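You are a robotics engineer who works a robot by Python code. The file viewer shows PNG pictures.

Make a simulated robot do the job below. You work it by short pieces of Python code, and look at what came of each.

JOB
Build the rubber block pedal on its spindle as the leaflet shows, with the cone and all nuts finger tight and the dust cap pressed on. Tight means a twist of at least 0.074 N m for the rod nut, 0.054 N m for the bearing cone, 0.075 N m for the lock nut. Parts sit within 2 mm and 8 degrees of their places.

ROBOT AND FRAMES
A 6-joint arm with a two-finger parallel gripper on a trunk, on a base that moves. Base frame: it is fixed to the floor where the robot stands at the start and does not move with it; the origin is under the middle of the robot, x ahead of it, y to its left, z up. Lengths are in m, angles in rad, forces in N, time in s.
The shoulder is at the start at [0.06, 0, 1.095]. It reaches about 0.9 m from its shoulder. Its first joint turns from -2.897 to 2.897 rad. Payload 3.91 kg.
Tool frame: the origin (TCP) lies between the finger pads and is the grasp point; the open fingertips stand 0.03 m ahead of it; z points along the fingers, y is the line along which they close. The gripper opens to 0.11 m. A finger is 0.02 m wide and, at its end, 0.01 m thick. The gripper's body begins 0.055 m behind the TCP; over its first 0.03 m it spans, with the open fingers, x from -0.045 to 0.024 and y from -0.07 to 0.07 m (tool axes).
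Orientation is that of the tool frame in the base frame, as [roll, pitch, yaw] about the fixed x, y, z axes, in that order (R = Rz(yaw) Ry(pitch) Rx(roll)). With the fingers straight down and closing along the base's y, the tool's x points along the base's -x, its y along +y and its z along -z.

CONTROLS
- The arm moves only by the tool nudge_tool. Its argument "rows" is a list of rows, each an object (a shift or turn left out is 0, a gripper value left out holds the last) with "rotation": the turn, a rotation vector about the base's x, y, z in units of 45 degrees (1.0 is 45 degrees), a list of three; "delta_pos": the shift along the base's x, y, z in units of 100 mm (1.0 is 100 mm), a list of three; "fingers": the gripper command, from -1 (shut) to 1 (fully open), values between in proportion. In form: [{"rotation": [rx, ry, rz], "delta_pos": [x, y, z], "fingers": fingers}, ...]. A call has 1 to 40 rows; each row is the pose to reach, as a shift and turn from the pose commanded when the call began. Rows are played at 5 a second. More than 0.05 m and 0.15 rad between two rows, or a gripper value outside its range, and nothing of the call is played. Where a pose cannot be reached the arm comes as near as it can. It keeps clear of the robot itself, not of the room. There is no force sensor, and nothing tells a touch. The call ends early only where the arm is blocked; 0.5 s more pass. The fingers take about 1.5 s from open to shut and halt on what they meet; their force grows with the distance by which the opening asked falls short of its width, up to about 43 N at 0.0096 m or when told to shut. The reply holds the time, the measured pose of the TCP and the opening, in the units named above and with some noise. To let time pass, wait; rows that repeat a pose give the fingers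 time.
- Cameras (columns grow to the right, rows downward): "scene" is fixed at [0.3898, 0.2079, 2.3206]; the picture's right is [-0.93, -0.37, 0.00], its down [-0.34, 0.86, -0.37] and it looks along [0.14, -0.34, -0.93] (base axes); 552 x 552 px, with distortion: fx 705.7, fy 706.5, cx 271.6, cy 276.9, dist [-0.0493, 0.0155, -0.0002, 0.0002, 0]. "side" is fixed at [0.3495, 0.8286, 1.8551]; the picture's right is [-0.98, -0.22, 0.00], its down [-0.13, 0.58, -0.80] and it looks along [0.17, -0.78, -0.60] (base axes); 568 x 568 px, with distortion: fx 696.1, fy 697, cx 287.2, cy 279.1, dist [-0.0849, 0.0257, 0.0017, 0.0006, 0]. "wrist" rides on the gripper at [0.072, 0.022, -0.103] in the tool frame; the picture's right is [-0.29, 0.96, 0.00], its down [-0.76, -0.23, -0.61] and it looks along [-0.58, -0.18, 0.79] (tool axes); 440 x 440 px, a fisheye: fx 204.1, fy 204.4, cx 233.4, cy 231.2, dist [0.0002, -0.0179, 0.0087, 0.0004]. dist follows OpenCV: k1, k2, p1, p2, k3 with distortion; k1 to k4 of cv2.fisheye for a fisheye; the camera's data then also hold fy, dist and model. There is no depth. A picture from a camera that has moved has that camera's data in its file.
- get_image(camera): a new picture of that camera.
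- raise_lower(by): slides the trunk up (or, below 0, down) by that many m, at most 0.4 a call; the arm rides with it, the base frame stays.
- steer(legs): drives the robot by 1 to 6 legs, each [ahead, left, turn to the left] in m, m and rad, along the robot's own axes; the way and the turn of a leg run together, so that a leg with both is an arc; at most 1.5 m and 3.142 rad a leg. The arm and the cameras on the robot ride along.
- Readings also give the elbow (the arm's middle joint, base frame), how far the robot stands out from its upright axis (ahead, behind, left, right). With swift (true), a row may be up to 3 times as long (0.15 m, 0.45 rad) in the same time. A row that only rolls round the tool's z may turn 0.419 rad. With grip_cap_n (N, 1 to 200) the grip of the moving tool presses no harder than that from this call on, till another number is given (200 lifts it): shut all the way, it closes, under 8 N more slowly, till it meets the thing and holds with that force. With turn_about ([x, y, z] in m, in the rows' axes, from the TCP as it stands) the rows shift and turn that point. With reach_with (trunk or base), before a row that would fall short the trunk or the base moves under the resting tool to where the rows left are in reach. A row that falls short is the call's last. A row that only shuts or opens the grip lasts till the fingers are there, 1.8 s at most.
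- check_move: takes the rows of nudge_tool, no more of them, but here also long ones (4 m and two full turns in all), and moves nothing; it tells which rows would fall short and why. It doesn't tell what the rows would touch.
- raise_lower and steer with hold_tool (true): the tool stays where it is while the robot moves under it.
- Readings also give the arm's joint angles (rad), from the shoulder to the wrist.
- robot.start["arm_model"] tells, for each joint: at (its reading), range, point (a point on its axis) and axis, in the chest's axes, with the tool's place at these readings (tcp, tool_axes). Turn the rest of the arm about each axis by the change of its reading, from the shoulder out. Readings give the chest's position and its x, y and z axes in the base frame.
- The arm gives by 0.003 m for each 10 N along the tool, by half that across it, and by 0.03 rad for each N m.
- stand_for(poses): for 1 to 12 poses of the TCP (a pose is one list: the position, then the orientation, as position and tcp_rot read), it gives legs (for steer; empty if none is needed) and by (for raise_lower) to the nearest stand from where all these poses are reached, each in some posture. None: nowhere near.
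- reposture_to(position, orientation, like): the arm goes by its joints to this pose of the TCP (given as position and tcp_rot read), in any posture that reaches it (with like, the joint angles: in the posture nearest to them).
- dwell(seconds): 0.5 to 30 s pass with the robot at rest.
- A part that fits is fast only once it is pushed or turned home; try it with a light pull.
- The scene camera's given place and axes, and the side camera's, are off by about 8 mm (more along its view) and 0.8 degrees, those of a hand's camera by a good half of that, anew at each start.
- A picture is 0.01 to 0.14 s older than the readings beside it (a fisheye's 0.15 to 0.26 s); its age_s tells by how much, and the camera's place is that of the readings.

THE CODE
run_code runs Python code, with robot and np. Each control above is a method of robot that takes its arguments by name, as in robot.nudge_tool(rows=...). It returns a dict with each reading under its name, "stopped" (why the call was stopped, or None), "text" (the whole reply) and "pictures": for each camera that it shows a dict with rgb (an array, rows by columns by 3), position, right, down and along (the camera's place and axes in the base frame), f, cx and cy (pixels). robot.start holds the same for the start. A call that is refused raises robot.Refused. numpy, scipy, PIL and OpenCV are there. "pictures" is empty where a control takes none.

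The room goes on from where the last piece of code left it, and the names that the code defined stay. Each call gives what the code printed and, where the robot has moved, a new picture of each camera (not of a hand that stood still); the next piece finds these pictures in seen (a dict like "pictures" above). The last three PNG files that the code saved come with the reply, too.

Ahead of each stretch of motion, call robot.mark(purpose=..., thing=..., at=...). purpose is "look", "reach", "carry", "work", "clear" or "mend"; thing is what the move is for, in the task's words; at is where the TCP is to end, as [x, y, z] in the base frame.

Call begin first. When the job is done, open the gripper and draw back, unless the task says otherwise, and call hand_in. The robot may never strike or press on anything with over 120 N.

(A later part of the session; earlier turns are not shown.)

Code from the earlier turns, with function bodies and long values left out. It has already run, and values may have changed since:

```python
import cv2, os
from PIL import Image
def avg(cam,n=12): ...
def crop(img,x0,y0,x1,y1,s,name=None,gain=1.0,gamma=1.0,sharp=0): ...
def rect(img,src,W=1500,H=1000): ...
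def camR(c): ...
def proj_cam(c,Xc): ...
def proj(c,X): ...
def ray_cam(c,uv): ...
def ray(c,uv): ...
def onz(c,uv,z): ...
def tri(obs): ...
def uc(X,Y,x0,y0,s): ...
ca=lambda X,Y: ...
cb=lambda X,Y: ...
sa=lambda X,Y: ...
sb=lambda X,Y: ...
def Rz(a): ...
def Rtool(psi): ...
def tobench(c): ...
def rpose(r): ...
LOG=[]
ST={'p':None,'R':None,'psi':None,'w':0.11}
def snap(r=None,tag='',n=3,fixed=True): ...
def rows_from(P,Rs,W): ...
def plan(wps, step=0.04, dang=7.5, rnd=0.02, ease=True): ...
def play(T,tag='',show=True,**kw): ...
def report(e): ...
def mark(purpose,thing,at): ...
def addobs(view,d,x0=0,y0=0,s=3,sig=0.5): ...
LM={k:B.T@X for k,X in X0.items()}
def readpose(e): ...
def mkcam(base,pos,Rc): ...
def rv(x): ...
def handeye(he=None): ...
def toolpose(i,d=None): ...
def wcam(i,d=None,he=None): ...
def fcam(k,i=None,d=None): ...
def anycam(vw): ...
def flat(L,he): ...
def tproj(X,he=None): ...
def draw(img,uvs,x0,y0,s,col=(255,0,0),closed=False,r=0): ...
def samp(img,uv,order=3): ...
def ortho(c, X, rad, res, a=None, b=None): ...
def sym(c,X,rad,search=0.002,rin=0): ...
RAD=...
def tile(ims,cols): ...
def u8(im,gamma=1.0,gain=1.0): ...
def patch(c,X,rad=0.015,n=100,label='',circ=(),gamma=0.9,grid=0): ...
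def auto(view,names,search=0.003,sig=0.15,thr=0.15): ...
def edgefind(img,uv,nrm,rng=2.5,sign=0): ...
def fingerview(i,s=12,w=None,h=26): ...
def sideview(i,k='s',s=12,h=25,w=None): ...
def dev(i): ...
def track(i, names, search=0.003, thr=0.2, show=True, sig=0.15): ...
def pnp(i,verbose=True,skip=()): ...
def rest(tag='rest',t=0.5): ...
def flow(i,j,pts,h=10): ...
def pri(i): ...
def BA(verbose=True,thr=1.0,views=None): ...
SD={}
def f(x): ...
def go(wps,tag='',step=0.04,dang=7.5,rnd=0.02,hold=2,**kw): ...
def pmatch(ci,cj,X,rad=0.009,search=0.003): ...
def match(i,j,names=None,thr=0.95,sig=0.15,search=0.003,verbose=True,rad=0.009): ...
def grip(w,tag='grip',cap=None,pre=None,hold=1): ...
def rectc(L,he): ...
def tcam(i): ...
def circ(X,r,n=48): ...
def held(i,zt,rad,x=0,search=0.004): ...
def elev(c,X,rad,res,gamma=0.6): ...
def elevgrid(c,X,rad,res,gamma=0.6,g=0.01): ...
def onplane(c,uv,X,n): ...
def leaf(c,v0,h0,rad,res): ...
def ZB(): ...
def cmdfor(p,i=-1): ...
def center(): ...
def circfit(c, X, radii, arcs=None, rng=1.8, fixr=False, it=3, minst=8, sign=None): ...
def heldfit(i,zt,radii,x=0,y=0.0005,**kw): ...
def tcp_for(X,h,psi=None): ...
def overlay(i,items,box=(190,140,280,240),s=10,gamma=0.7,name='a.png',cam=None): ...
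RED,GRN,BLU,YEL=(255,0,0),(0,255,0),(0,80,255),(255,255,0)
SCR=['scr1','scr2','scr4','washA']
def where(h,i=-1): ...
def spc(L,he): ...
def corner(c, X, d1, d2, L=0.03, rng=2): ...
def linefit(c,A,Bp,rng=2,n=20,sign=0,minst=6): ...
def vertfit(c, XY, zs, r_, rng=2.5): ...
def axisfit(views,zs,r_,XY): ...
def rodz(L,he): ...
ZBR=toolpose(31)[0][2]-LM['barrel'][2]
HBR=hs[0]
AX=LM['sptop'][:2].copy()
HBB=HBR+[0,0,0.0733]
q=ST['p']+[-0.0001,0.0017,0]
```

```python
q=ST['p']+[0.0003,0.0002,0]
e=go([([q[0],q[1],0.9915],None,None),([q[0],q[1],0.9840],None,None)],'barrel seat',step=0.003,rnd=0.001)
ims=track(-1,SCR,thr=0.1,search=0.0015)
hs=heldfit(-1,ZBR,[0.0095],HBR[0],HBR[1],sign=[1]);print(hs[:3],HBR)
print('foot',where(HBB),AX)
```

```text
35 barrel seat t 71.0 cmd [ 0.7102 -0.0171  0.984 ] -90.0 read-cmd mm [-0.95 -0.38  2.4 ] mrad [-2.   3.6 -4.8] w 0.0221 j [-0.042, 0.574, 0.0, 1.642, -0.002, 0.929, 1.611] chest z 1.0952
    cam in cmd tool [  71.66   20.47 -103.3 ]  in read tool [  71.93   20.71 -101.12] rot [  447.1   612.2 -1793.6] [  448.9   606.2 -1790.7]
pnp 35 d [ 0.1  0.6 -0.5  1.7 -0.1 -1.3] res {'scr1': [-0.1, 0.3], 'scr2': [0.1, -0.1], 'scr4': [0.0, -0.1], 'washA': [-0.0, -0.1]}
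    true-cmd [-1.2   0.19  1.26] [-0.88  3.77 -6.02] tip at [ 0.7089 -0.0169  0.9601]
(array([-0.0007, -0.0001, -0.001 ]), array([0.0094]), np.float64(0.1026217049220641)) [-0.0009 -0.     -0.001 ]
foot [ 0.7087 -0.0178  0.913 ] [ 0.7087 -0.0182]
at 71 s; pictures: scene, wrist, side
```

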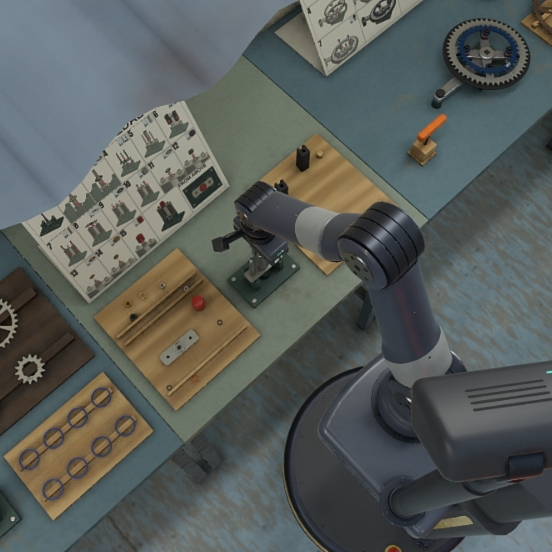

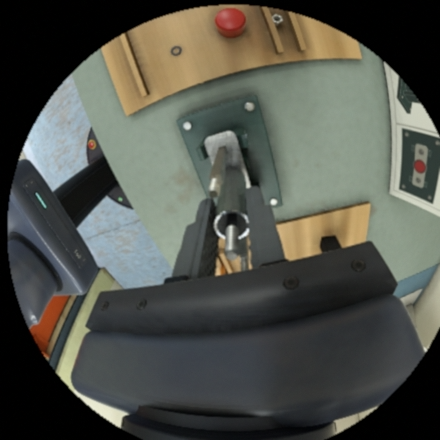

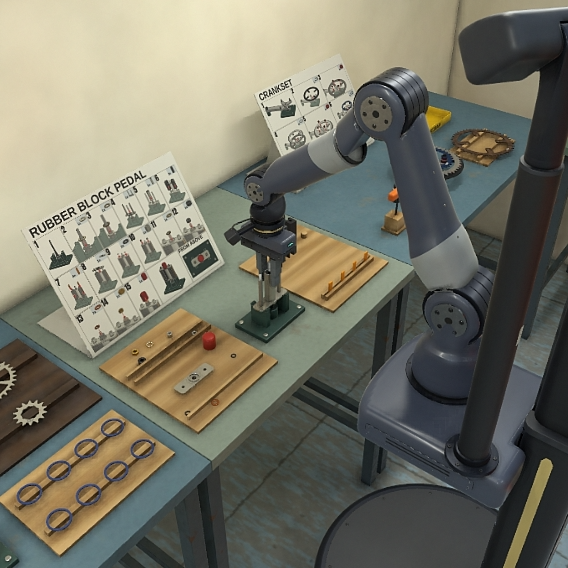

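```python
mark('clear','barrel',[0.7102,-0.0171,1.055])
e=grip(0.034,'barrel release',hold=0)
e=go([([0.7102,-0.0171,1.052],None,None)],'above barrel',step=0.03)
ims=track(-1,SCR+['sptop'],thr=0.1,search=0.002)
i=len(LOG)-1
_=overlay(-1,[('w',circ(np.r_[AX,0.9865],0.0095),BLU),('w',circ(LM['sptop'],0.004),GRN),('w',circ(LM['rodL'],0.003),RED),('w',circ(LM['rodR'],0.003),RED)],box=(185,100,285,230),s=9,gamma=0.8)
for j,k in ((19,'blk1'),(29,'blk1'),(29,'blk2'),(20,'blk2'),(21,'blk2')):
    c=wcam(j);X=LM[k];R_=Rz(-8)
    print(j,k,linefit(c,X+R_@[-0.009,-0.0105,0],X+R_@[0.012,-0.0105,0],minst=3),linefit(c,X+R_@[-0.0105,-0.009,0],X+R_@[-0.0105,0.009,0],minst=3))
```

```text
36 barrel release t 71.6 cmd [ 0.7102 -0.0171  0.984 ] -90.0 read-cmd mm [-0.68 -0.47  2.5 ] mrad [ 4.  -0.6 -5.8] w 0.0344 j [-0.038, 0.572, 0.0, 1.646, 0.007, 0.923, 1.602] chest z 1.0952
    cam in cmd tool [  71.08   20.41 -103.9 ]  in read tool [  72.07   20.73 -101.1 ] rot [  444.1   604.1 -1795.4] [  448.7   605.6 -1789.2]
37 above barrel t 73.1 cmd [ 0.7102 -0.0171  1.052 ] -90.0 read-cmd mm [-1.48 -1.73  1.4 ] mrad [ 4.  -1.6 -5.8] w 0.0344 j [-0.037, 0.459, 0.0, 1.571, 0.005, 1.11, 1.602] chest z 1.0952
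    cam in cmd tool [  70.39   21.99 -104.3 ]  in read tool [  72.66   23.22 -102.57] rot [  442.8   603.2 -1796.6] [  446.7   605.5 -1790.1]
pnp 37 d [-0.2  1.   0.   0.  -1.1 -0.1] res {'scr1': [-0.1, -0.1], 'scr2': [-0.0, -0.0], 'scr4': [0.1, 0.1], 'washA': [0.1, 0.0], 'sptop': [-0.1, -0.0]}
    true-cmd [-0.73 -0.37  1.46] [ 4.3  -2.08 -5.51] tip at [ 0.7095 -0.0174  1.0283]
19 blk1 (np.float64(-0.0003263322687613901), np.float64(-1.5339242418601748), 20, np.float64(0.05404597494639494)) (np.float64(-0.00028861858822451156), np.float64(-1.970484933788688), 18, np.float64(0.09322771731394973))
29 blk1 (np.float64(-0.00023471591176474485), np.float64(-1.9325452100476224), 19, np.float64(0.07709662430127344)) (np.float64(0.0004283018781729793), np.float64(-1.1485027800683583), 15, np.float64(0.08665780269283933))
29 blk2 (np.float64(-0.00038466458210992445), np.float64(-1.5222682464322752), 20, np.float64(0.07277966685605429)) (np.float64(0.00031327618762624405), np.float64(-0.7397143368938957), 20, np.float64(0.06047148192276899))
20 blk2 (np.float64(-0.0004033372574273985), np.float64(-0.4911840964978386), 20, np.float64(0.0455054222625882)) (np.float64(-0.00014840572556975461), np.float64(-1.983952343210442), 19, np.float64(0.0724908187020302))
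21 blk2 (np.float64(-0.0004916277404234693), np.float64(-0.6329185328037353), 20, np.float64(0.02429128020649385)) (np.float64(0.00029928663323252914), np.float64(-0.8786792440554032), 20, np.float64(0.03519562328806789))
at 73 s; pictures: scene, wrist, side, a.png
```

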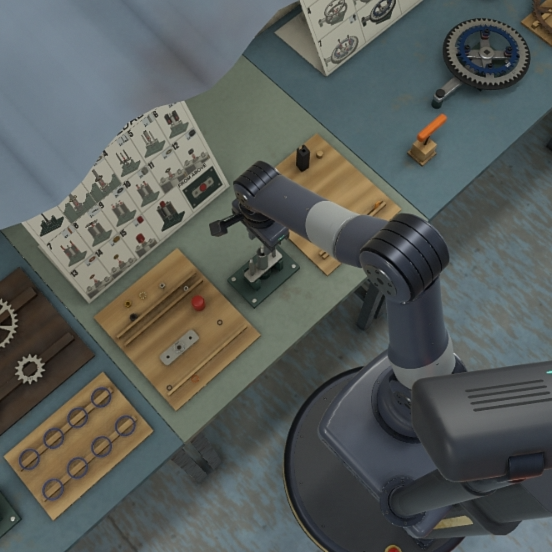

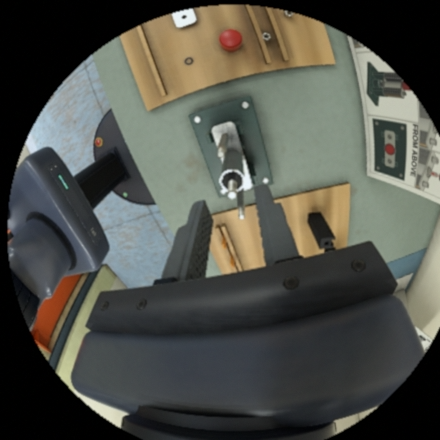

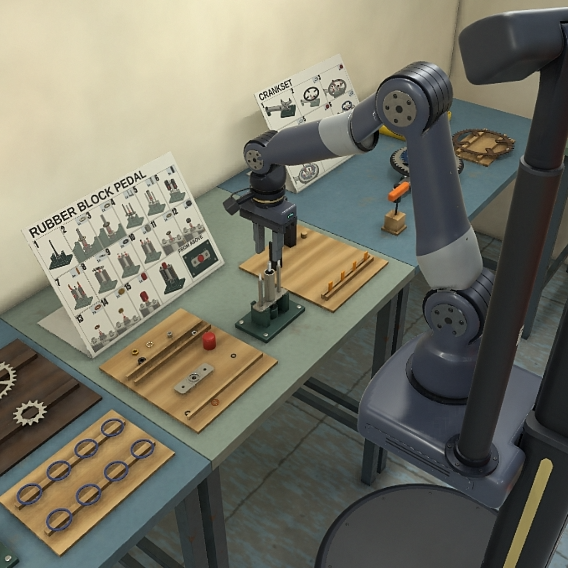

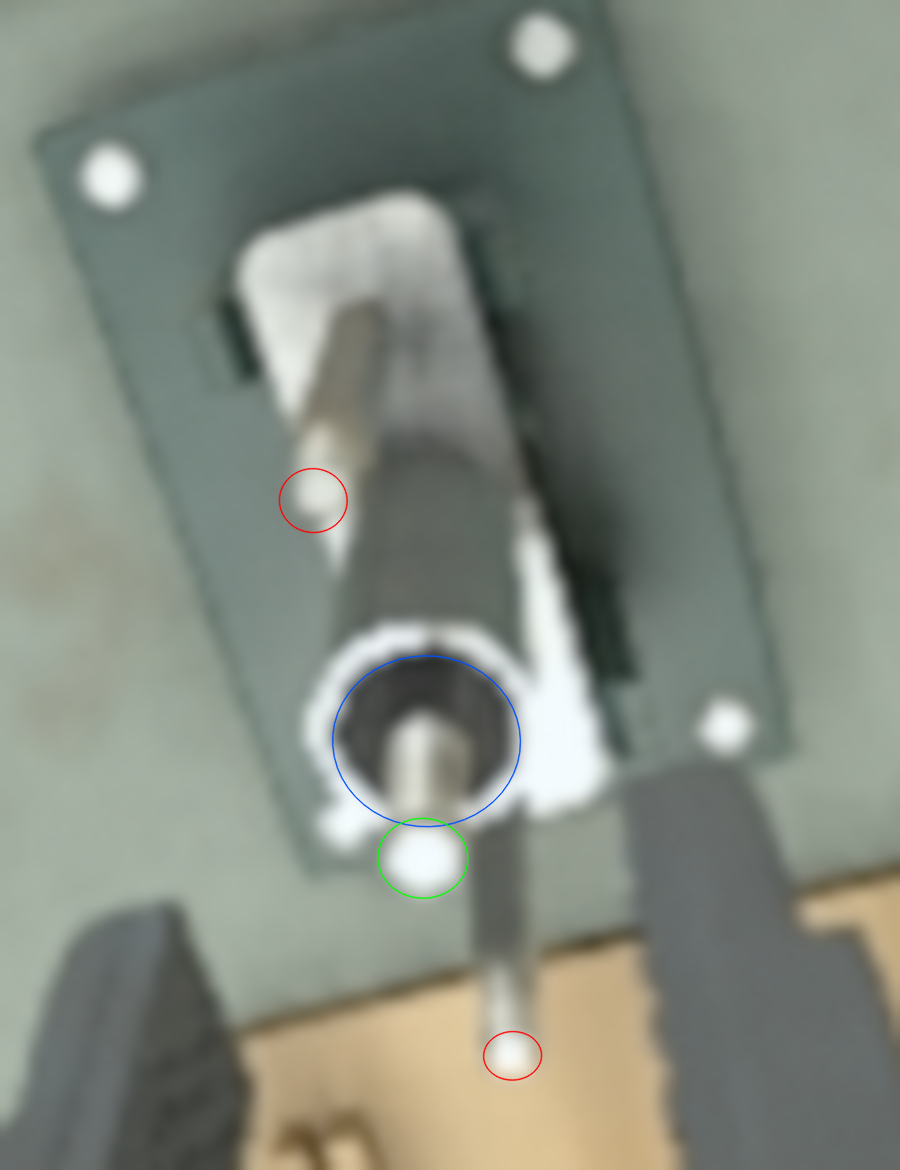

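```python
addobs(37,dict(rodL=(320,493),rodR=(511,1056)),185,100,9,0.25)
addobs(33,dict(rodL=(277,603)),180,100,8,0.3);addobs(34,dict(rodL=(282,690),sptop=(417,1159)),180,100,8,0.3)
BA()
for k in ['sptop','rodL','rodR','blk1','blk2']:print(k,LM[k],SD[k]*1e3)
def retire(k):
    # the thing has left its place: keep its old sightings, stop looking for it
    RAD.pop(k,None)
for k in('seal','bigret','barrel','rod1','rod2','ipc'):retire(k)
DEVS=np.array([-0.8,-0.3,0.8])*1e-3
b=LM['blk1']
mark('reach','rubber block',[b[0],b[1],0.935])
e=go([([0.77,-0.11,1.05],-45,None),([b[0]+0.0008,b[1]+0.0003,1.0],-9.6,0.033),([b[0]+0.0008,b[1]+0.0003,0.972],None,None)],'blk1 hover',rnd=0.02,hold=3)
crop(e['w']['rgb'],60,10,400,290,4,'a.png',gamma=0.7)
```

```text
cost 262.2 he [-1.41  1.37 -2.21  2.07  0.15  9.9 ] sd [0.31 0.27 0.01 1.   0.8  0.76]
1 rms 0.43 [ 1.6  0.3 -0.  -1.1 -0.5  0.3] [('nutA', [-0.4, 1.6])]
33 rms 0.07 [-0.4  0.1  0.1  0.1  0.3 -0.6] []
34 rms 0.14 [ 0.2  0.5 -0.  -0.4 -0.3 -0.4] []
35 rms 0.12 [ 0.1  0.5 -0.5  1.  -0.  -0.9] []
37 rms 0.13 [-0.2  0.6 -0.   0.7 -0.7  0.2] []
sptop [ 0.7086 -0.0184  1.0124] [0.2241 0.2048 0.242 ]
rodL [0.7083 0.0125 0.999 ] [0.2442 0.2511 0.4352]
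rodR [ 0.7086 -0.0493  0.9991] [0.2897 0.3473 0.4622]
blk1 [ 0.8128 -0.1713  0.9355] [0.278  0.2921 0.4698]
blk2 [ 0.8436 -0.2692  0.9353] [0.2795 0.3189 0.4444]
38 blk1 hover t 77.2 cmd [ 0.8136 -0.171   0.972 ] -9.6 read-cmd mm [1.9  0.02 1.3 ] mrad [-1.4  7.3 -4. ] w 0.0334 j [0.251, 0.864, 0.0, 1.161, -0.002, 1.122, -0.087] chest z 1.0941
    cam in cmd tool [  70.71   21.79 -103.6 ]  in read tool [  73.38   20.9  -101.84] rot [  441.4   604.3 -1795.2] [  450.5   605.7 -1791.4]
at 77 s; pictures: scene, wrist, side, a.png
```

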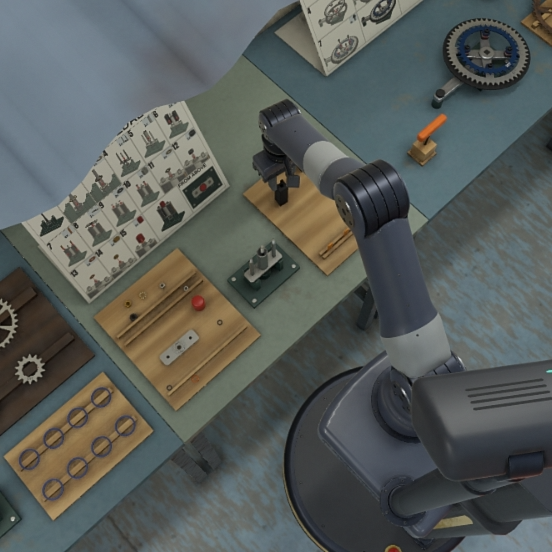

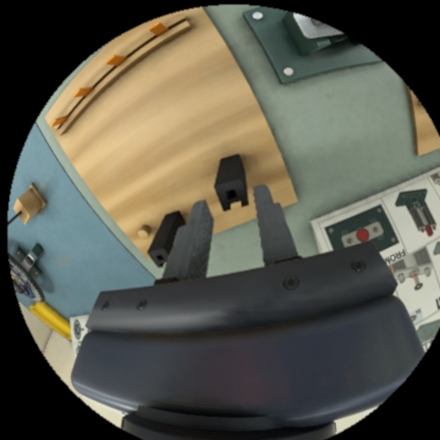

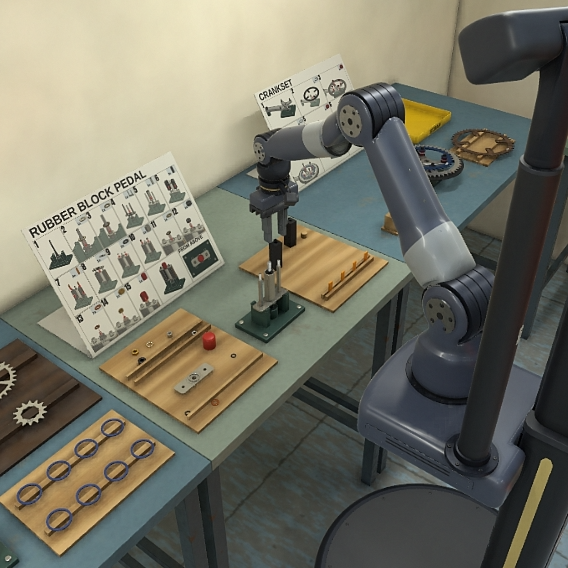

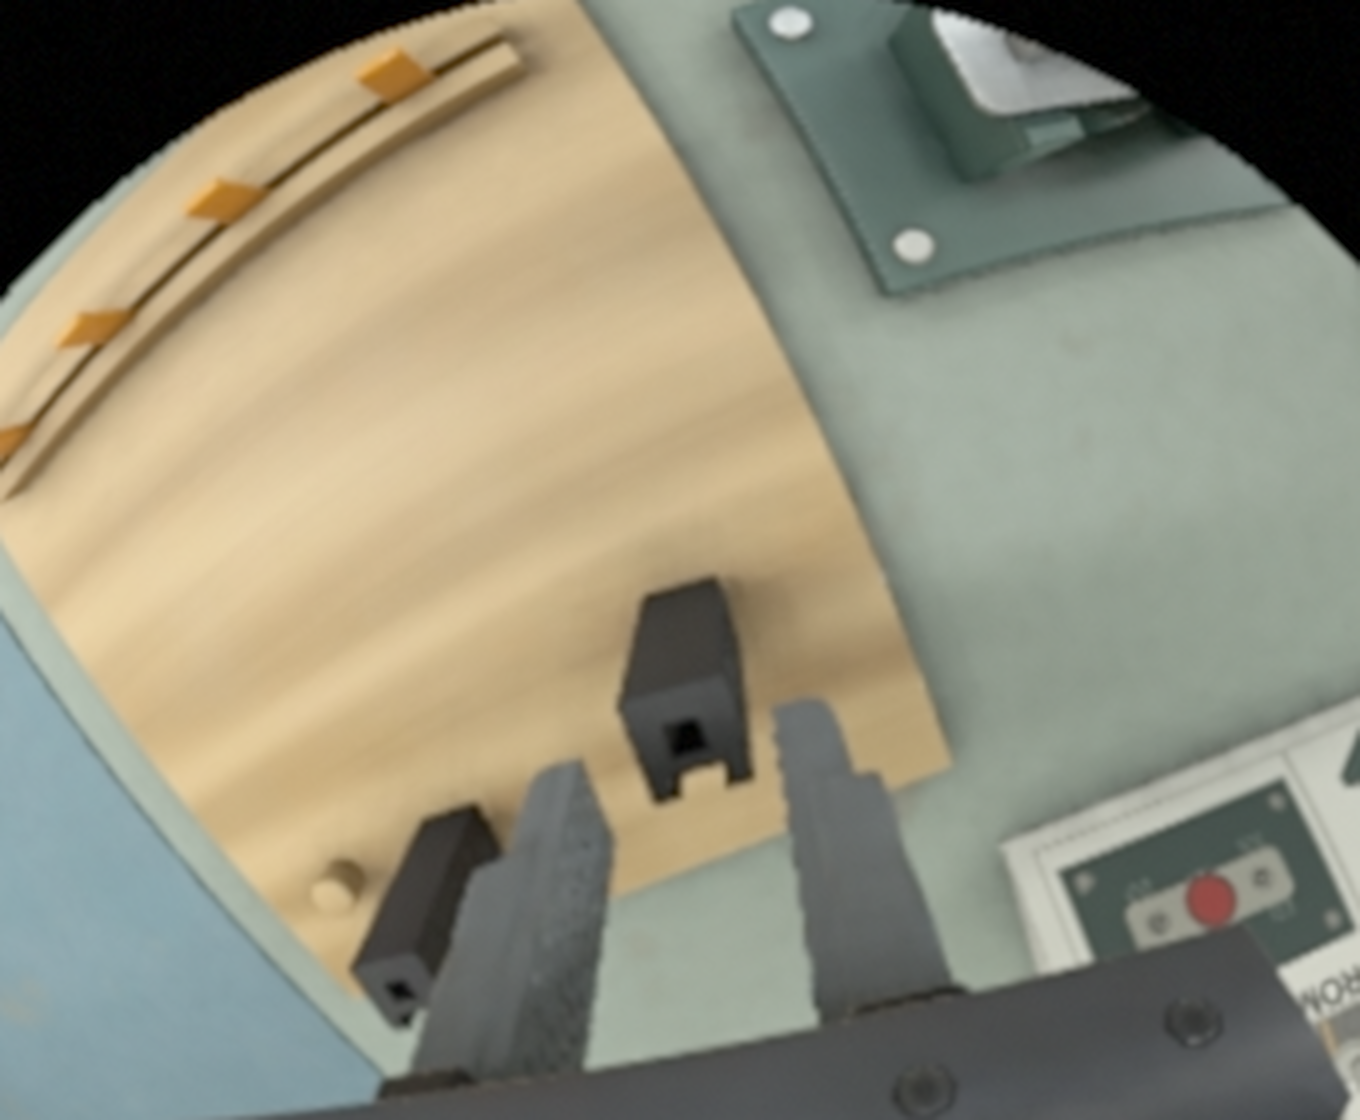

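```python
addobs(38,dict(b2c1=(951,767),blk2=(400,989)),60,10,4,0.4)
ims=track(38,['scr3','scr4','blk1'],thr=0.15)
BA()
b=LM['blk1'];print(b,dev(38))
print(linefit(wcam(38),b+Rz(-9.6)@[-0.009,-0.0105,0],b+Rz(-9.6)@[0.012,-0.0105,0],minst=3),linefit(wcam(38),b+Rz(-9.6)@[-0.009,0.0105,0],b+Rz(-9.6)@[0.012,0.0105,0],minst=3))
e=go([([b[0]-0.0004,b[1]+0.0002,0.9335],None,0.030)],'blk1 down',step=0.012)
match(38,39,['scr3','scr4','blk1','b2c1'],thr=0.85,rad=0.007)
print(toolpose(39)[0],b)
```

```text
pnp 38 d [ 0.2 -0.1  0.2 -0.4  0.6  2.3] res {'b2c1': [-0.1, -0.3], 'blk2': [0.2, 0.2], 'scr3': [-0.1, -0.0], 'scr4': [0.1, 0.1]}
    true-cmd [ 1.41 -0.14  1.17] [-1.45  6.79 -1.84] tip at [ 0.8149 -0.1712  0.948 ]
cost 265.7 he [-1.49  1.29 -2.21  1.85  0.04 10.02] sd [0.28 0.26 0.01 0.97 0.78 0.74]
1 rms 0.43 [ 1.6  0.3  0.  -1.1 -0.5  0.3] [('nutA', [-0.4, 1.6])]
34 rms 0.14 [ 0.2  0.5 -0.  -0.4 -0.3 -0.4] []
35 rms 0.12 [ 0.1  0.5 -0.5  1.  -0.  -1. ] []
37 rms 0.13 [-0.1  0.6 -0.   0.7 -0.7  0.1] []
38 rms 0.15 [ 0.1 -0.1  0.2 -0.2  0.3  1.5] []
[ 0.8128 -0.1713  0.9355] (array([ 1.3042, -0.1723,  1.1785]), array([-1.3428,  6.5632, -2.609 ]))
(np.float64(-0.00047370884763792273), np.float64(0.7997579871411422), 20, np.float64(0.03702092019262358)) (np.float64(0.0002773638831814859), np.float64(1.9684518463464413), 14, np.float64(0.35058115882513835))
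39 blk1 down t 78.8 cmd [ 0.8124 -0.1711  0.9335] -9.6 read-cmd mm [ 0.07 -0.08  0.8 ] mrad [ 3.4  4.5 -5. ] w 0.031 j [0.255, 0.918, 0.0, 1.196, 0.003, 1.033, -0.093] chest z 1.0941
    cam in cmd tool [  72.5    21.39 -105.5 ]  in read tool [  73.21   21.36 -104.28] rot [  447.6   602.  -1795.9] [  451.5   606.2 -1789.5]
pnp 39 d [-0.3 -0.5 -0.3 -1.   1.2  1.5] res {'scr4': [-0.0, 0.0], 'blk1': [0.0, 0.0], 'b2c1': [-0.1, -0.5]}
    true-cmd [-0.81 -0.4   1.44] [ 2.37  4.08 -2.77] tip at [ 0.8114 -0.1715  0.9097]
    low {}
[ 0.8115 -0.1715  0.9349] [ 0.8128 -0.1713  0.9355]
at 79 s; pictures: scene, wrist, side
```

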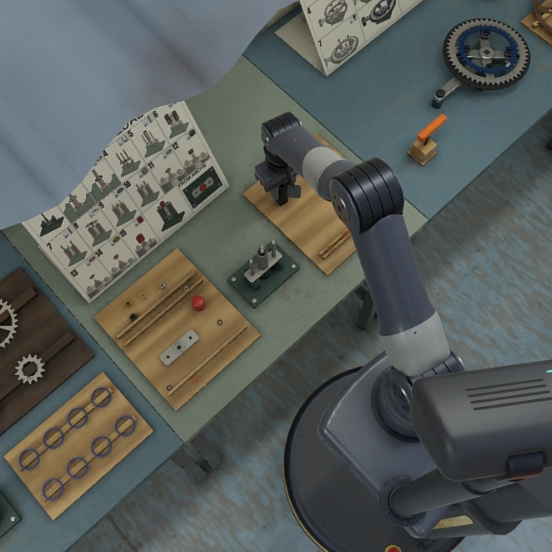

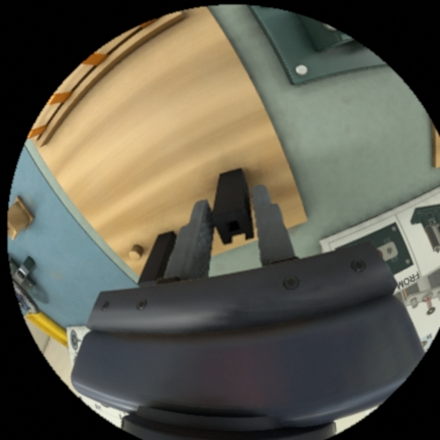

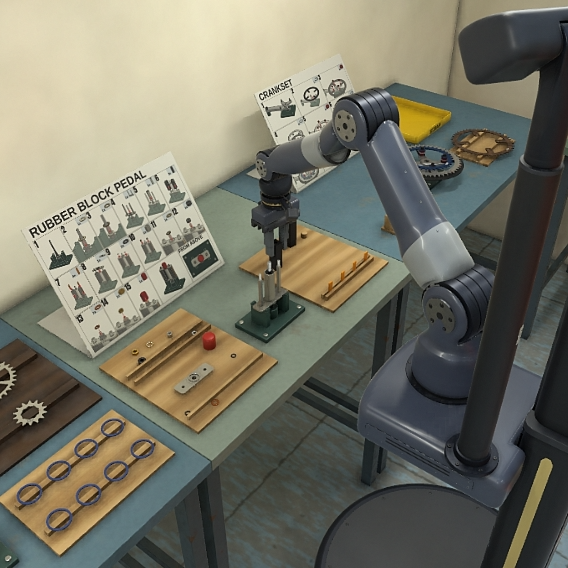

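```python
e=grip(0.0,'blk1 grip',cap=20,hold=2)
match(39,40,['scr4','b2c1'],thr=0.85,rad=0.007)
def blockheld(i,ztop,show=True):
    i%=len(LOG);tc=tcam(i)
    X,f=sym(tc,[-0.001,0,-ztop],0.0055,0.002);H=np.array([X[0],-X[1],ztop])
    L=0.0735
    # back face, top and bottom edge (tool +x side); in tcam axes y is flipped
    ft=linefit(tc,[X[0]+0.0105,X[1]-0.007,-ztop-L],[X[0]+0.0105,X[1]+0.007,-ztop-L],minst=3)
    sl=linefit(tc,[X[0]+0.0105,X[1]-0.007,-ztop],[X[0]+0.0105,X[1]+0.007,-ztop],minst=2)
    print('bore',H*1e3,f,'foot edge',ft,'top edge',sl)
    if show:
        sq=lambda z:H+np.array([[.0105,.0107,z],[.0105,-.0107,z],[-.0135,-.0107,z],[-.0135,.0107,z]])
        overlay(i,[('t',sq(0),BLU),('t',sq(L),RED),('t',H+np.array([[1,1,0],[1,-1,0],[-1,-1,0],[-1,1,0]])*.0036,GRN)],box=(190,140,280,255),s=10,gamma=0.55)
    return H
ZK=toolpose(40)[0][2]-LM['blk1'][2]
HK=blockheld(40,ZK)
p,R=toolpose(40);print('from map',R.T@(LM['blk1']-p)*1e3,R.T@(LM['blk1']-[0,0,0.0735]-p)*1e3)
```

```text
40 blk1 grip t 80.2 cmd [ 0.8124 -0.1711  0.9335] -9.6 read-cmd mm [-0.1   0.29  1.1 ] mrad [-0.8 -0.9 -4. ] w 0.0218 j [0.253, 0.913, 0.0, 1.204, 0.0, 1.021, -0.089] chest z 1.0941
    cam in cmd tool [  74.01   20.95 -102.6 ]  in read tool [  73.85   20.32 -101.59] rot [  450.2   609.4 -1793.3] [  450.6   606.9 -1789.9]
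pnp 40 d [-0.   0.2 -0.   0.2  0.1  0.2] res {'scr4': [0.0, -0.0], 'b2c1': [0.1, -0.1]}
    true-cmd [-1.1   0.12  0.69] [-0.97 -2.18 -3.39] tip at [ 0.8113 -0.171   0.909 ]
    low {}
bore [-1.3743  0.3509 -1.2964] 0.20928418636322021 foot edge (np.float64(6.088830204850428e-05), np.float64(0.5901491748291318), 20, np.float64(0.03381525702133007)) top edge (np.float64(-0.0010647801584650982), np.float64(-0.41725578920499756), 19, np.float64(0.05009541347539997))
from map [-1.5369 -0.0584 -1.2929] [-1.3673 -0.0153 72.2069]
at 80 s; pictures: scene, wrist, side, a.png
```

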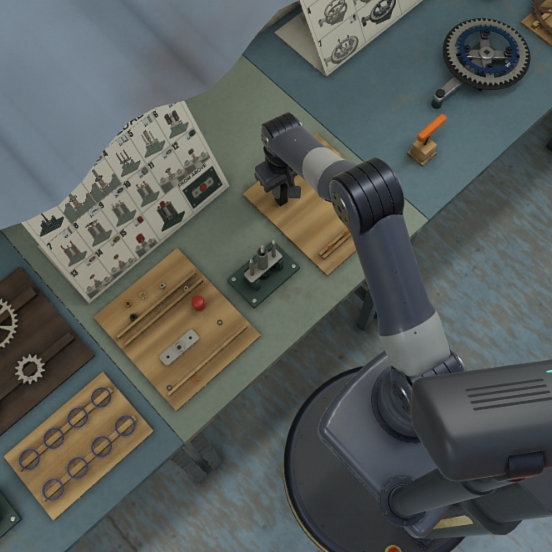

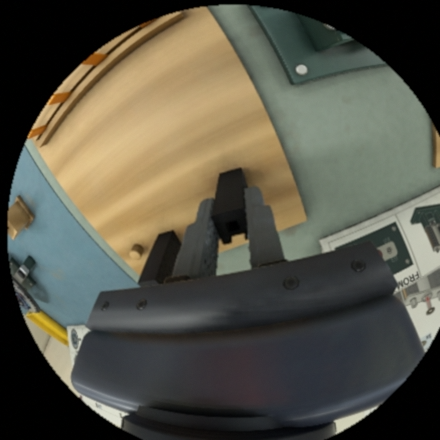

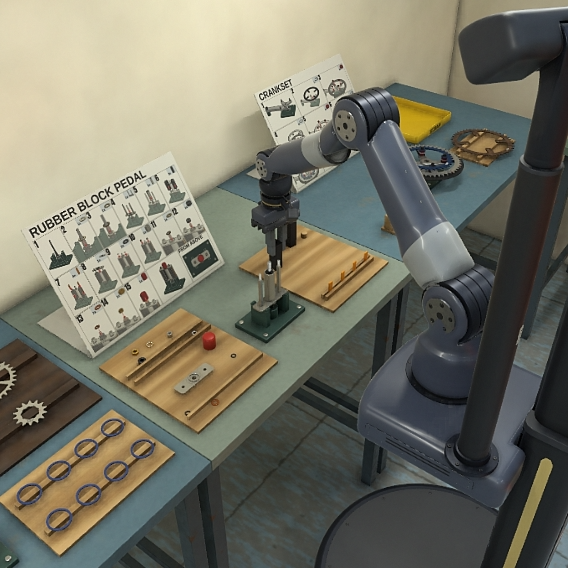

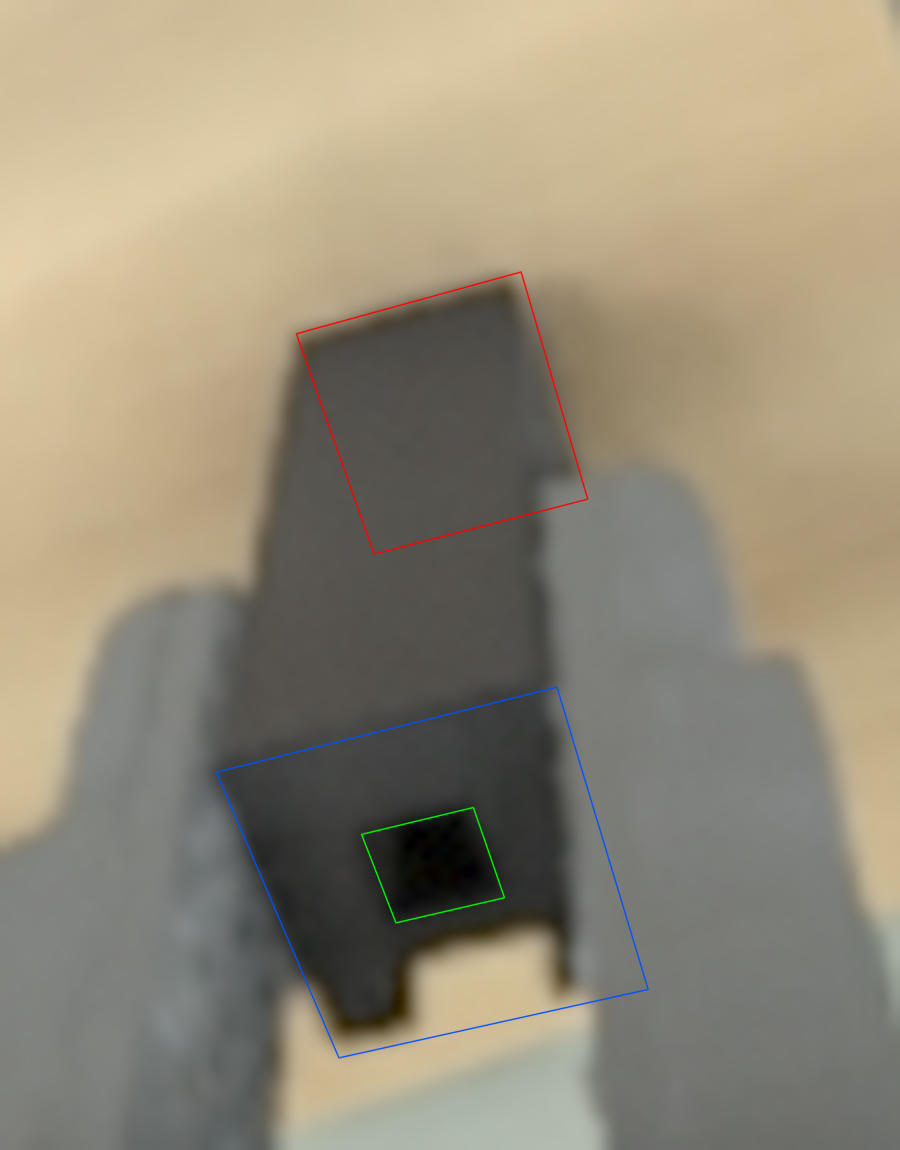

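```python
def plan(wps,step=0.04,dang=7.5,rnd=0.02,ease=True):
    # wps: (pos,psi,w[,step for the leg that ends here]); None keeps the last value
    pts=[np.r_[ST['p'],ST['psi'],ST['w']]];stp=[]
    for wp in wps:
        p,psi,w=wp[:3];q=pts[-1].copy()
        if p is not None: q[:3]=p
        if psi is not None: q[3]=psi
        if w is not None: q[4]=w
        pts.append(q);stp.append(wp[3] if len(wp)>3 else step)
    pts=np.array(pts);Q=[pts[0]];S=[]
    def add(q,s_,n=1):
        a=Q[-1]
        for t in np.linspace(0,1,n+1)[1:]:Q.append(a+(q-a)*t);S.append(s_)
    for i in range(1,len(pts)-1):
        a,b,c=pts[i-1],pts[i],pts[i+1]
        la=np.linalg.norm((b-a)[:3]);lc=np.linalg.norm((c-b)[:3])
        if rnd<=0 or la<1e-6 or lc<1e-6: add(b,stp[i-1],60); continue
        k=min(rnd,0.45*la,0.45*lc)
        A=b+(a-b)*k/la;C=b+(c-b)*k/lc;add(A,stp[i-1],60)
        for t in np.linspace(0,1,13)[1:]: add((1-t)**2*A+2*t*(1-t)*b+t*t*C,stp[i-1] if t<=0.5 else stp[i])
    add(pts[-1],stp[-1],60);Q=np.array(Q);S=np.array(S)
    dq=np.diff(Q,axis=0);ds=np.maximum(np.maximum(np.linalg.norm(dq[:,:3],axis=1),np.abs(dq[:,3])/7.5*0.04),1e-9)
    vm=ds/np.maximum.reduce([np.linalg.norm(dq[:,:3],axis=1)/S,np.abs(dq[:,3])/dang,ds/0.2])
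    acc=0.012;vv=np.r_[0,np.minimum(vm[1:],vm[:-1]),0]
    ac=np.minimum(acc,vm*0.6)
    for i in range(len(ds)):vv[i+1]=min(vv[i+1],np.sqrt(vv[i]**2+2*ac[i]*ds[i]))
    for i in range(len(ds)-1,-1,-1):vv[i]=min(vv[i],np.sqrt(vv[i+1]**2+2*ac[i]*ds[i]))
    tt=np.r_[0,np.cumsum(2*ds/np.maximum(vv[1:]+vv[:-1],1e-9))];n=max(1,int(np.ceil(tt[-1]-0.05)))
    t=np.linspace(0,tt[-1],n+1)[1:]
    return np.stack([np.interp(t,tt,Q[:,j]) for j in range(5)],1)
retire('blk1')
HKF=np.array([-0.00145,0.00005,0.0722])
PSR=-90.3+0.3
t=tcp_for(np.r_[LM['rodR'][:2],1.003],HKF,PSR)-np.array([-1.1,-0.3,0.8])*1e-3
mark('carry','rubber block',[t[0],t[1],0.987])
wps=[(ST['p']+[0,0,0.09],None,None),([t[0]+0.005,t[1]-0.012,1.115],PSR,None),(t+[0,0,0.016],None,None),(t,None,None,0.004)]
T=plan(wps,rnd=0.03);print(len(T));print(T[:, :4].round(3)[::2])
e=go(wps,'blk1 over rod',rnd=0.03)
ims=track(-1,SCR+['sptop'],thr=0.1,search=0.002)
print('err',(np.r_[LM['rodR'][:2],1.003]-where(HKF))*1e3)
HK=blockheld(-1,ZK,show=False)
sq=lambda H,z=0:H+np.array([[.011,.011,z],[.011,-.011,z],[-.0135,-.011,z],[-.0135,.011,z]])
_=overlay(-1,[('t',sq(HKF),RED),('w',circ(LM['rodR'],0.003),GRN),('w',circ(LM['rodL'],0.003),GRN),('w',circ(LM['sptop'],0.004),GRN)],box=(180,70,290,250),s=7,gamma=0.6)
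```

```text
21
[[  0.812  -0.171   0.939  -9.6  ]
 [  0.812  -0.171   0.986  -9.6  ]
 [  0.799  -0.155   1.036 -20.961]
 [  0.781  -0.135   1.053 -35.794]
 [  0.762  -0.114   1.07  -50.628]
 [  0.744  -0.094   1.087 -65.462]
 [  0.726  -0.073   1.104 -80.296]
 [  0.712  -0.053   1.101 -90.   ]
 [  0.71   -0.048   1.087 -90.   ]
 [  0.71   -0.048   1.079 -90.   ]
 [  0.71   -0.048   1.074 -90.   ]]
41 blk1 over rod t 84.9 cmd [ 0.7096 -0.0476  1.0744] -90.0 read-cmd mm [-0.2   1.36  0.  ] mrad [1.  2.6 3.2] w 0.0217 j [0.031, 0.426, 0.0, 1.541, 0.002, 1.175, 1.529] chest z 1.0941
    cam in cmd tool [  71.53   20.31 -104.  ]  in read tool [  70.21   20.47 -103.98] rot [  448.5   606.4 -1786.4] [  450.4   605.9 -1790.3]
pnp 41 d [-0.5  0.1  0.1  1.   1.6 -0.6] res {'scr1': [-0.1, 0.2], 'scr2': [-0.0, -0.0], 'scr4': [0.0, -0.0], 'washA': [0.0, -0.1]}
    true-cmd [-1.06  0.59  0.88] [0.92 4.   3.06] tip at [ 0.7085 -0.047   1.0501]
err [ 0.2455 -0.9579 -0.0837]
bore [-0.5422  0.12   -1.2964] 0.03514707088470459 foot edge (np.float64(0.0008375501789204703), np.float64(1.2143383940039914), 17, np.float64(0.05837467332837758)) top edge (np.float64(0.0006769176121178609), np.float64(-0.8058325469093218), 20, np.float64(0.12184891304756205))
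at 85 s; pictures: scene, wrist, side, a.png
```

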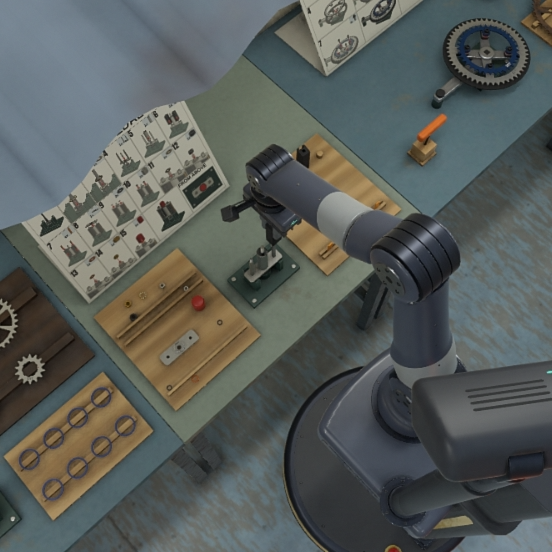

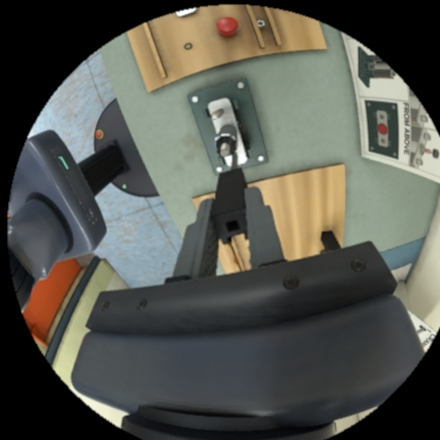

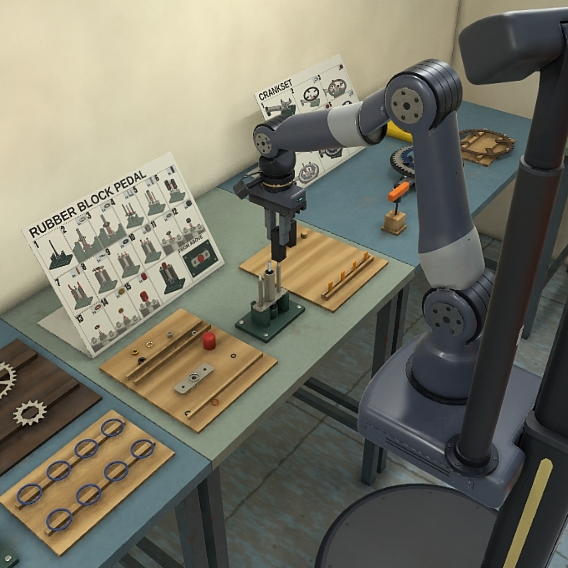

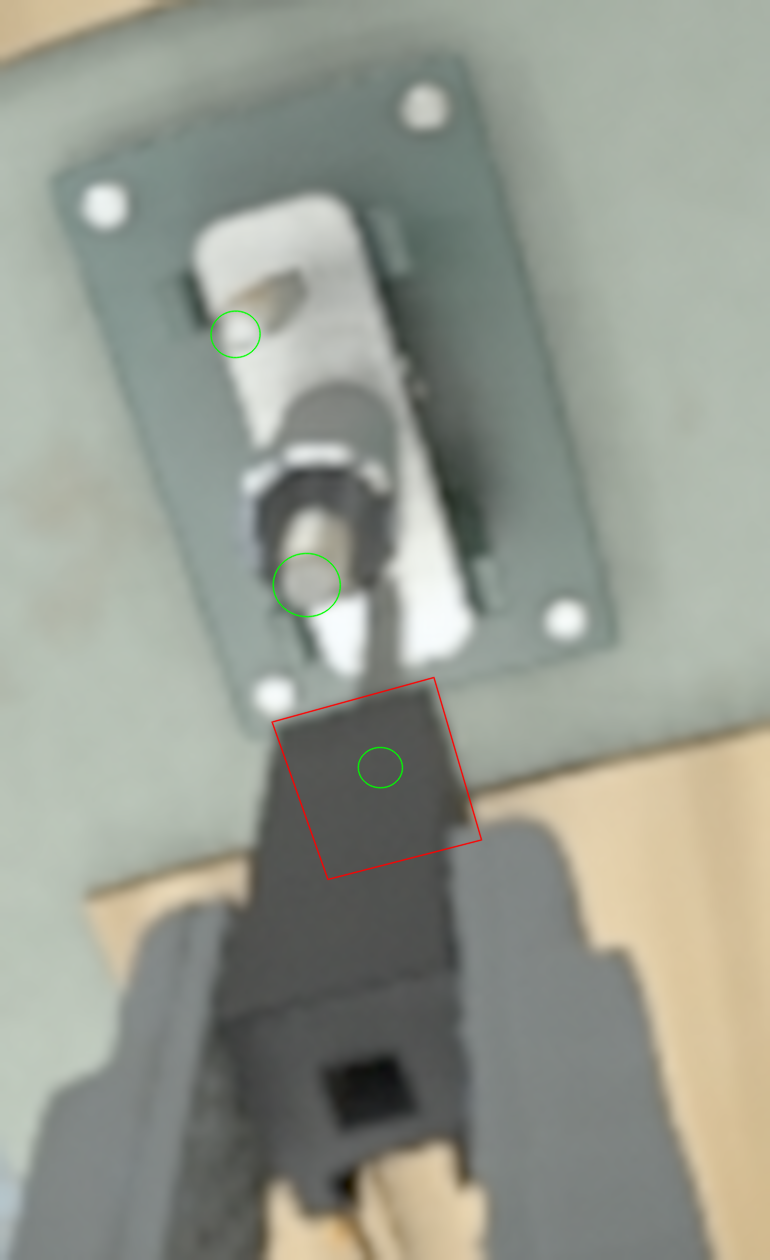

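```python
def stretch(im,lo=None,hi=None):
    g=im.mean(2);lo=np.percentile(g,1) if lo is None else lo;hi=np.percentile(g,70) if hi is None else hi
    return np.ascontiguousarray(np.repeat((np.clip((g-lo)/(hi-lo),0,1)*255).astype(np.uint8)[...,None],3,2))
def spatch(c,X,rad=0.018,n=200,label='',hi=None,a=None,b=None):
    res=rad/n;im=stretch(ortho(c,X,rad,res,a,b),hi=hi)
    for k in range(-int(rad/0.001),int(rad/0.001)+1):
        x=int(round(n+k*0.001/res));L=12 if k%5==0 else 5
        cv2.line(im,(x,n+L),(x,n-L),(255,0,0),1) if k%5==0 else cv2.line(im,(x,n+2),(x,n-2),(255,0,0),1)
        cv2.line(im,(n-L,x),(n+L,x),(255,0,0),1) if k%5==0 else cv2.line(im,(n-2,x),(n+2,x),(255,0,0),1)
    cv2.putText(im,label,(3,14),0,0.45,(0,0,255),1,cv2.LINE_AA);return im
R_=Rz(180-9.6)
ims=[spatch(tcam(i),[-0.00145,0,-ZK],label=str(i)) for i in (40,41)]+[spatch(wcam(i),LM['blk1'],label=str(i),a=R_@[0,-1,0],b=R_@[-1,0,0]) for i in (39,38,19)]+[spatch(wcam(29),LM['blk2'],label='29',a=R_@[0,-1,0],b=R_@[-1,0,0])]
Image.fromarray(tile(ims,3)).save('a.png')
Image.fromarray(tile([spatch(tcam(i),[-0.00145,0,-0.0722],label=str(i)) for i in (40,41)]+[spatch(wcam(38),LM['blk1']-[0,0,0.0735],label='38',a=R_@[0,-1,0],b=R_@[-1,0,0])],3)).save('b.png')
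```

```text
at 85 s; pictures: a.png, b.png
```

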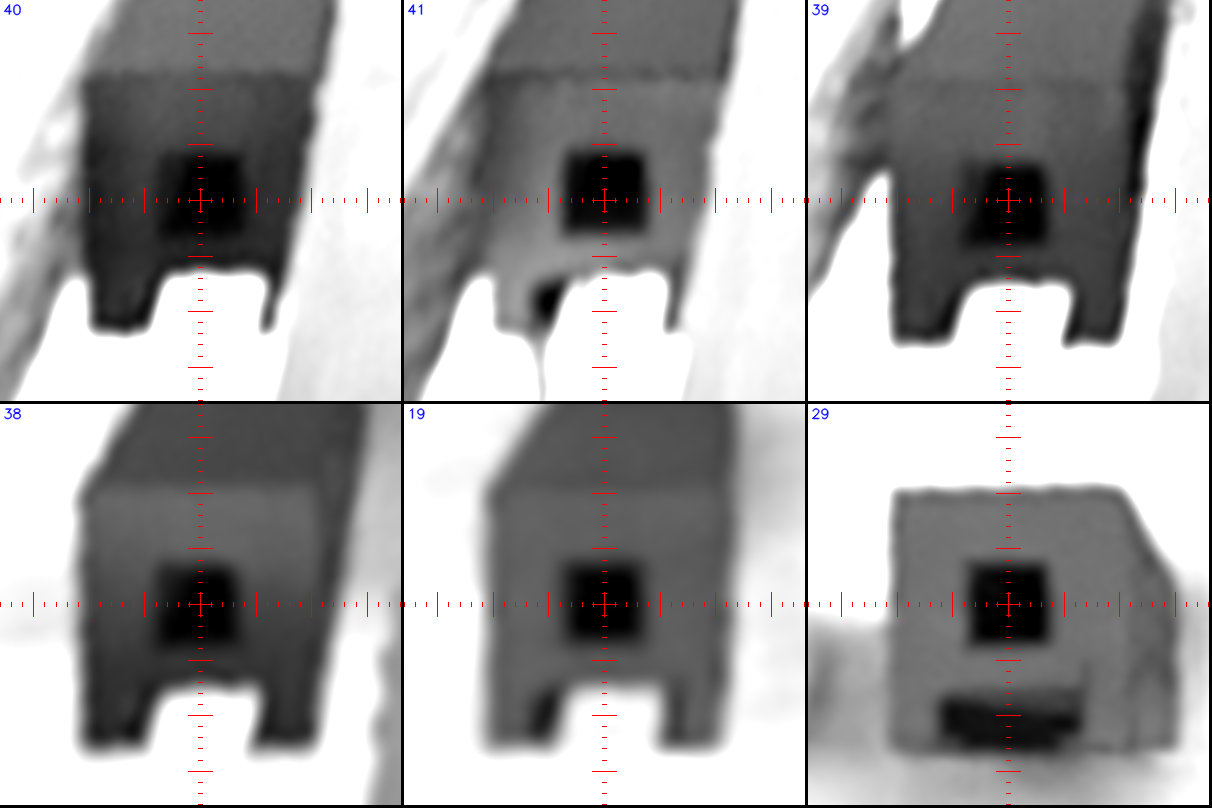

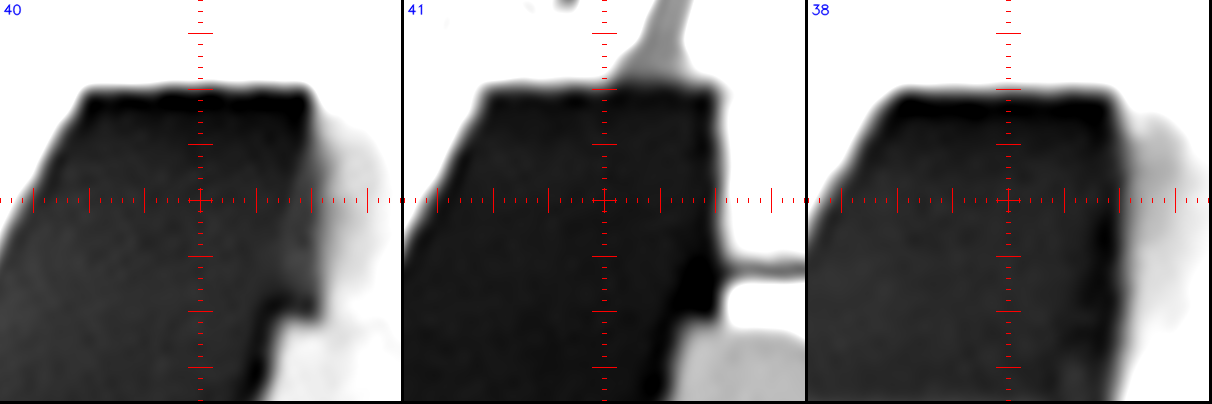

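```python
HKF=np.array([-0.0012,0.0001,0.0726])
addobs(41,dict(sptop=(311,580),rodL=(240,331),scr3=(273,694)),180,70,7,0.25)
pnp(41)
err=np.r_[LM['rodR'][:2],1.0008]-where(HKF);print(err*1e3)
e=go([(ST['p']+err,None,None)],'blk1 align',step=0.002)
match(41,42,thr=0.9,rad=0.006,search=0.002)
print('err',(np.r_[LM['rodR'][:2],1.0008]-where(HKF))*1e3)
```

```text
pnp 41 d [-1.2 -0.1  0.3  1.8 -1.7 -0.4] res {'scr1': [-0.1, 0.2], 'scr2': [0.0, -0.1], 'scr4': [-0.0, -0.1], 'washA': [0.1, -0.2], 'sptop': [-0.2, 0.2], 'rodL': [-0.2, 0.0], 'scr3': [0.3, 0.2]}
    true-cmd [-1.77  0.36  1.09] [1.68 0.72 3.27] tip at [ 0.7078 -0.0472  1.0503]
[ 0.6662 -1.0323 -2.0856]
42 blk1 align t 86.0 cmd [ 0.7103 -0.0486  1.0723] -90.0 read-cmd mm [-1.72 -1.21  1.69] mrad [1.  2.6 3.2] w 0.0217 j [0.035, 0.431, 0.0, 1.541, 0.002, 1.171, 1.525] chest z 1.0941
    cam in cmd tool [  72.69   19.92 -104.49]  in read tool [  73.94   21.61 -102.78] rot [  447.6   606.1 -1788.5] [  449.6   605.6 -1792.4]
pnp 42 d [-0.5  0.1  0.1  1.5 -2.8 -0.3] res {'scr1': [-0.0, -0.1], 'scr2': [0.0, -0.0], 'scr4': [-0.0, -0.2], 'washA': [0.1, -0.0], 'sptop': [-0.2, 0.3], 'rodL': [-0.2, -0.1], 'scr3': [0.1, 0.4]}
    true-cmd [-2.06 -0.08  1.99] [ 1.78 -0.67  2.35] tip at [ 0.7083 -0.0486  1.0491]
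    low {}
err [ 0.1946  0.4298 -0.9017]
at 86 s; pictures: scene, wrist, side
```

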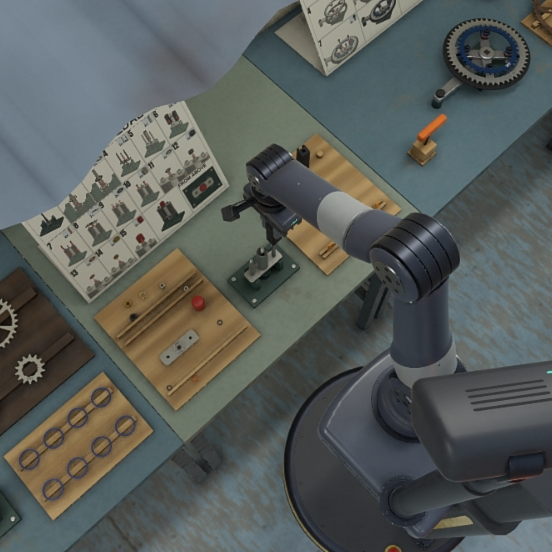

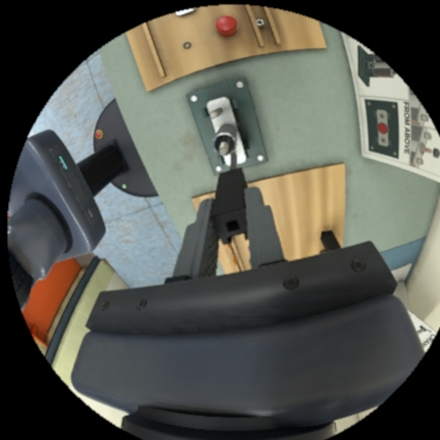

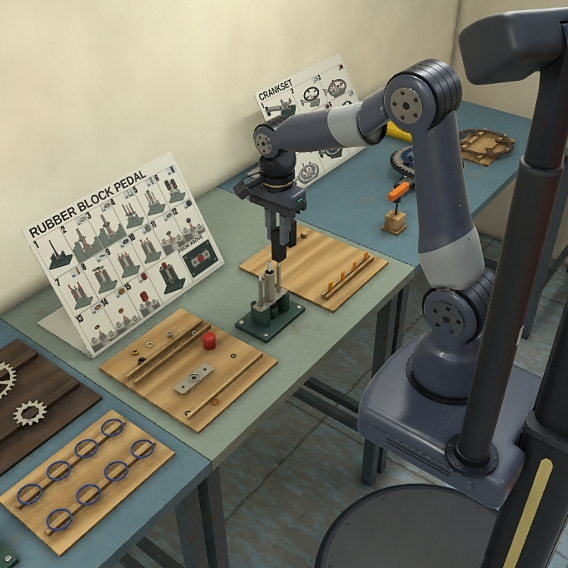

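```python
REFN=['scr1','scr2','scr4','washA','sptop','rodL','scr3']
e=go([(ST['p']+[0,0.0002,-0.009],None,None)],'blk1 enter',step=0.003)
match(42,43,REFN,thr=0.88,rad=0.006,search=0.002)
print('foot',where(HKF),LM['rodR']);HK=blockheld(-1,ZK,show=False)
```

```text
43 blk1 enter t 87.5 cmd [ 0.7103 -0.0484  1.0633] -90.0 read-cmd mm [-1.14 -1.47  1.79] mrad [1.  4.6 3.3] w 0.0217 j [0.037, 0.442, 0.0, 1.553, 0.003, 1.148, 1.522] chest z 1.095
    cam in cmd tool [  69.64   19.71 -103.49]  in read tool [  71.14   20.62 -101.72] rot [  445.2   606.9 -1787.6] [  448.5   604.6 -1792.3]
pnp 43 d [-0.8  1.3  0.9 -0.1 -5.1 -0.1] res {'scr1': [0.0, 0.0], 'scr2': [0.0, -0.0], 'scr4': [0.0, 0.0], 'washA': [0.1, -0.1], 'sptop': [-0.3, 0.3], 'rodL': [-0.4, -0.6], 'scr3': [0.5, 0.3]}
    true-cmd [-2.26 -0.53  2.32] [ 0.77 -0.93  2.72] tip at [ 0.7081 -0.0489  1.0404]
    low {}
foot [ 0.7082 -0.0501  0.993 ] [ 0.7086 -0.0493  0.9992]
bore [-0.5411  0.1096 -1.2964] 0.035888850688934326 foot edge (np.float64(0.0008275953165723064), np.float64(1.0480495547147881), 19, np.float64(0.08238954693596565)) top edge (np.float64(0.00023458837567417106), np.float64(-5.990259696802998), 20, np.float64(0.3082546349368191))
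at 88 s; pictures: scene, wrist, side
```

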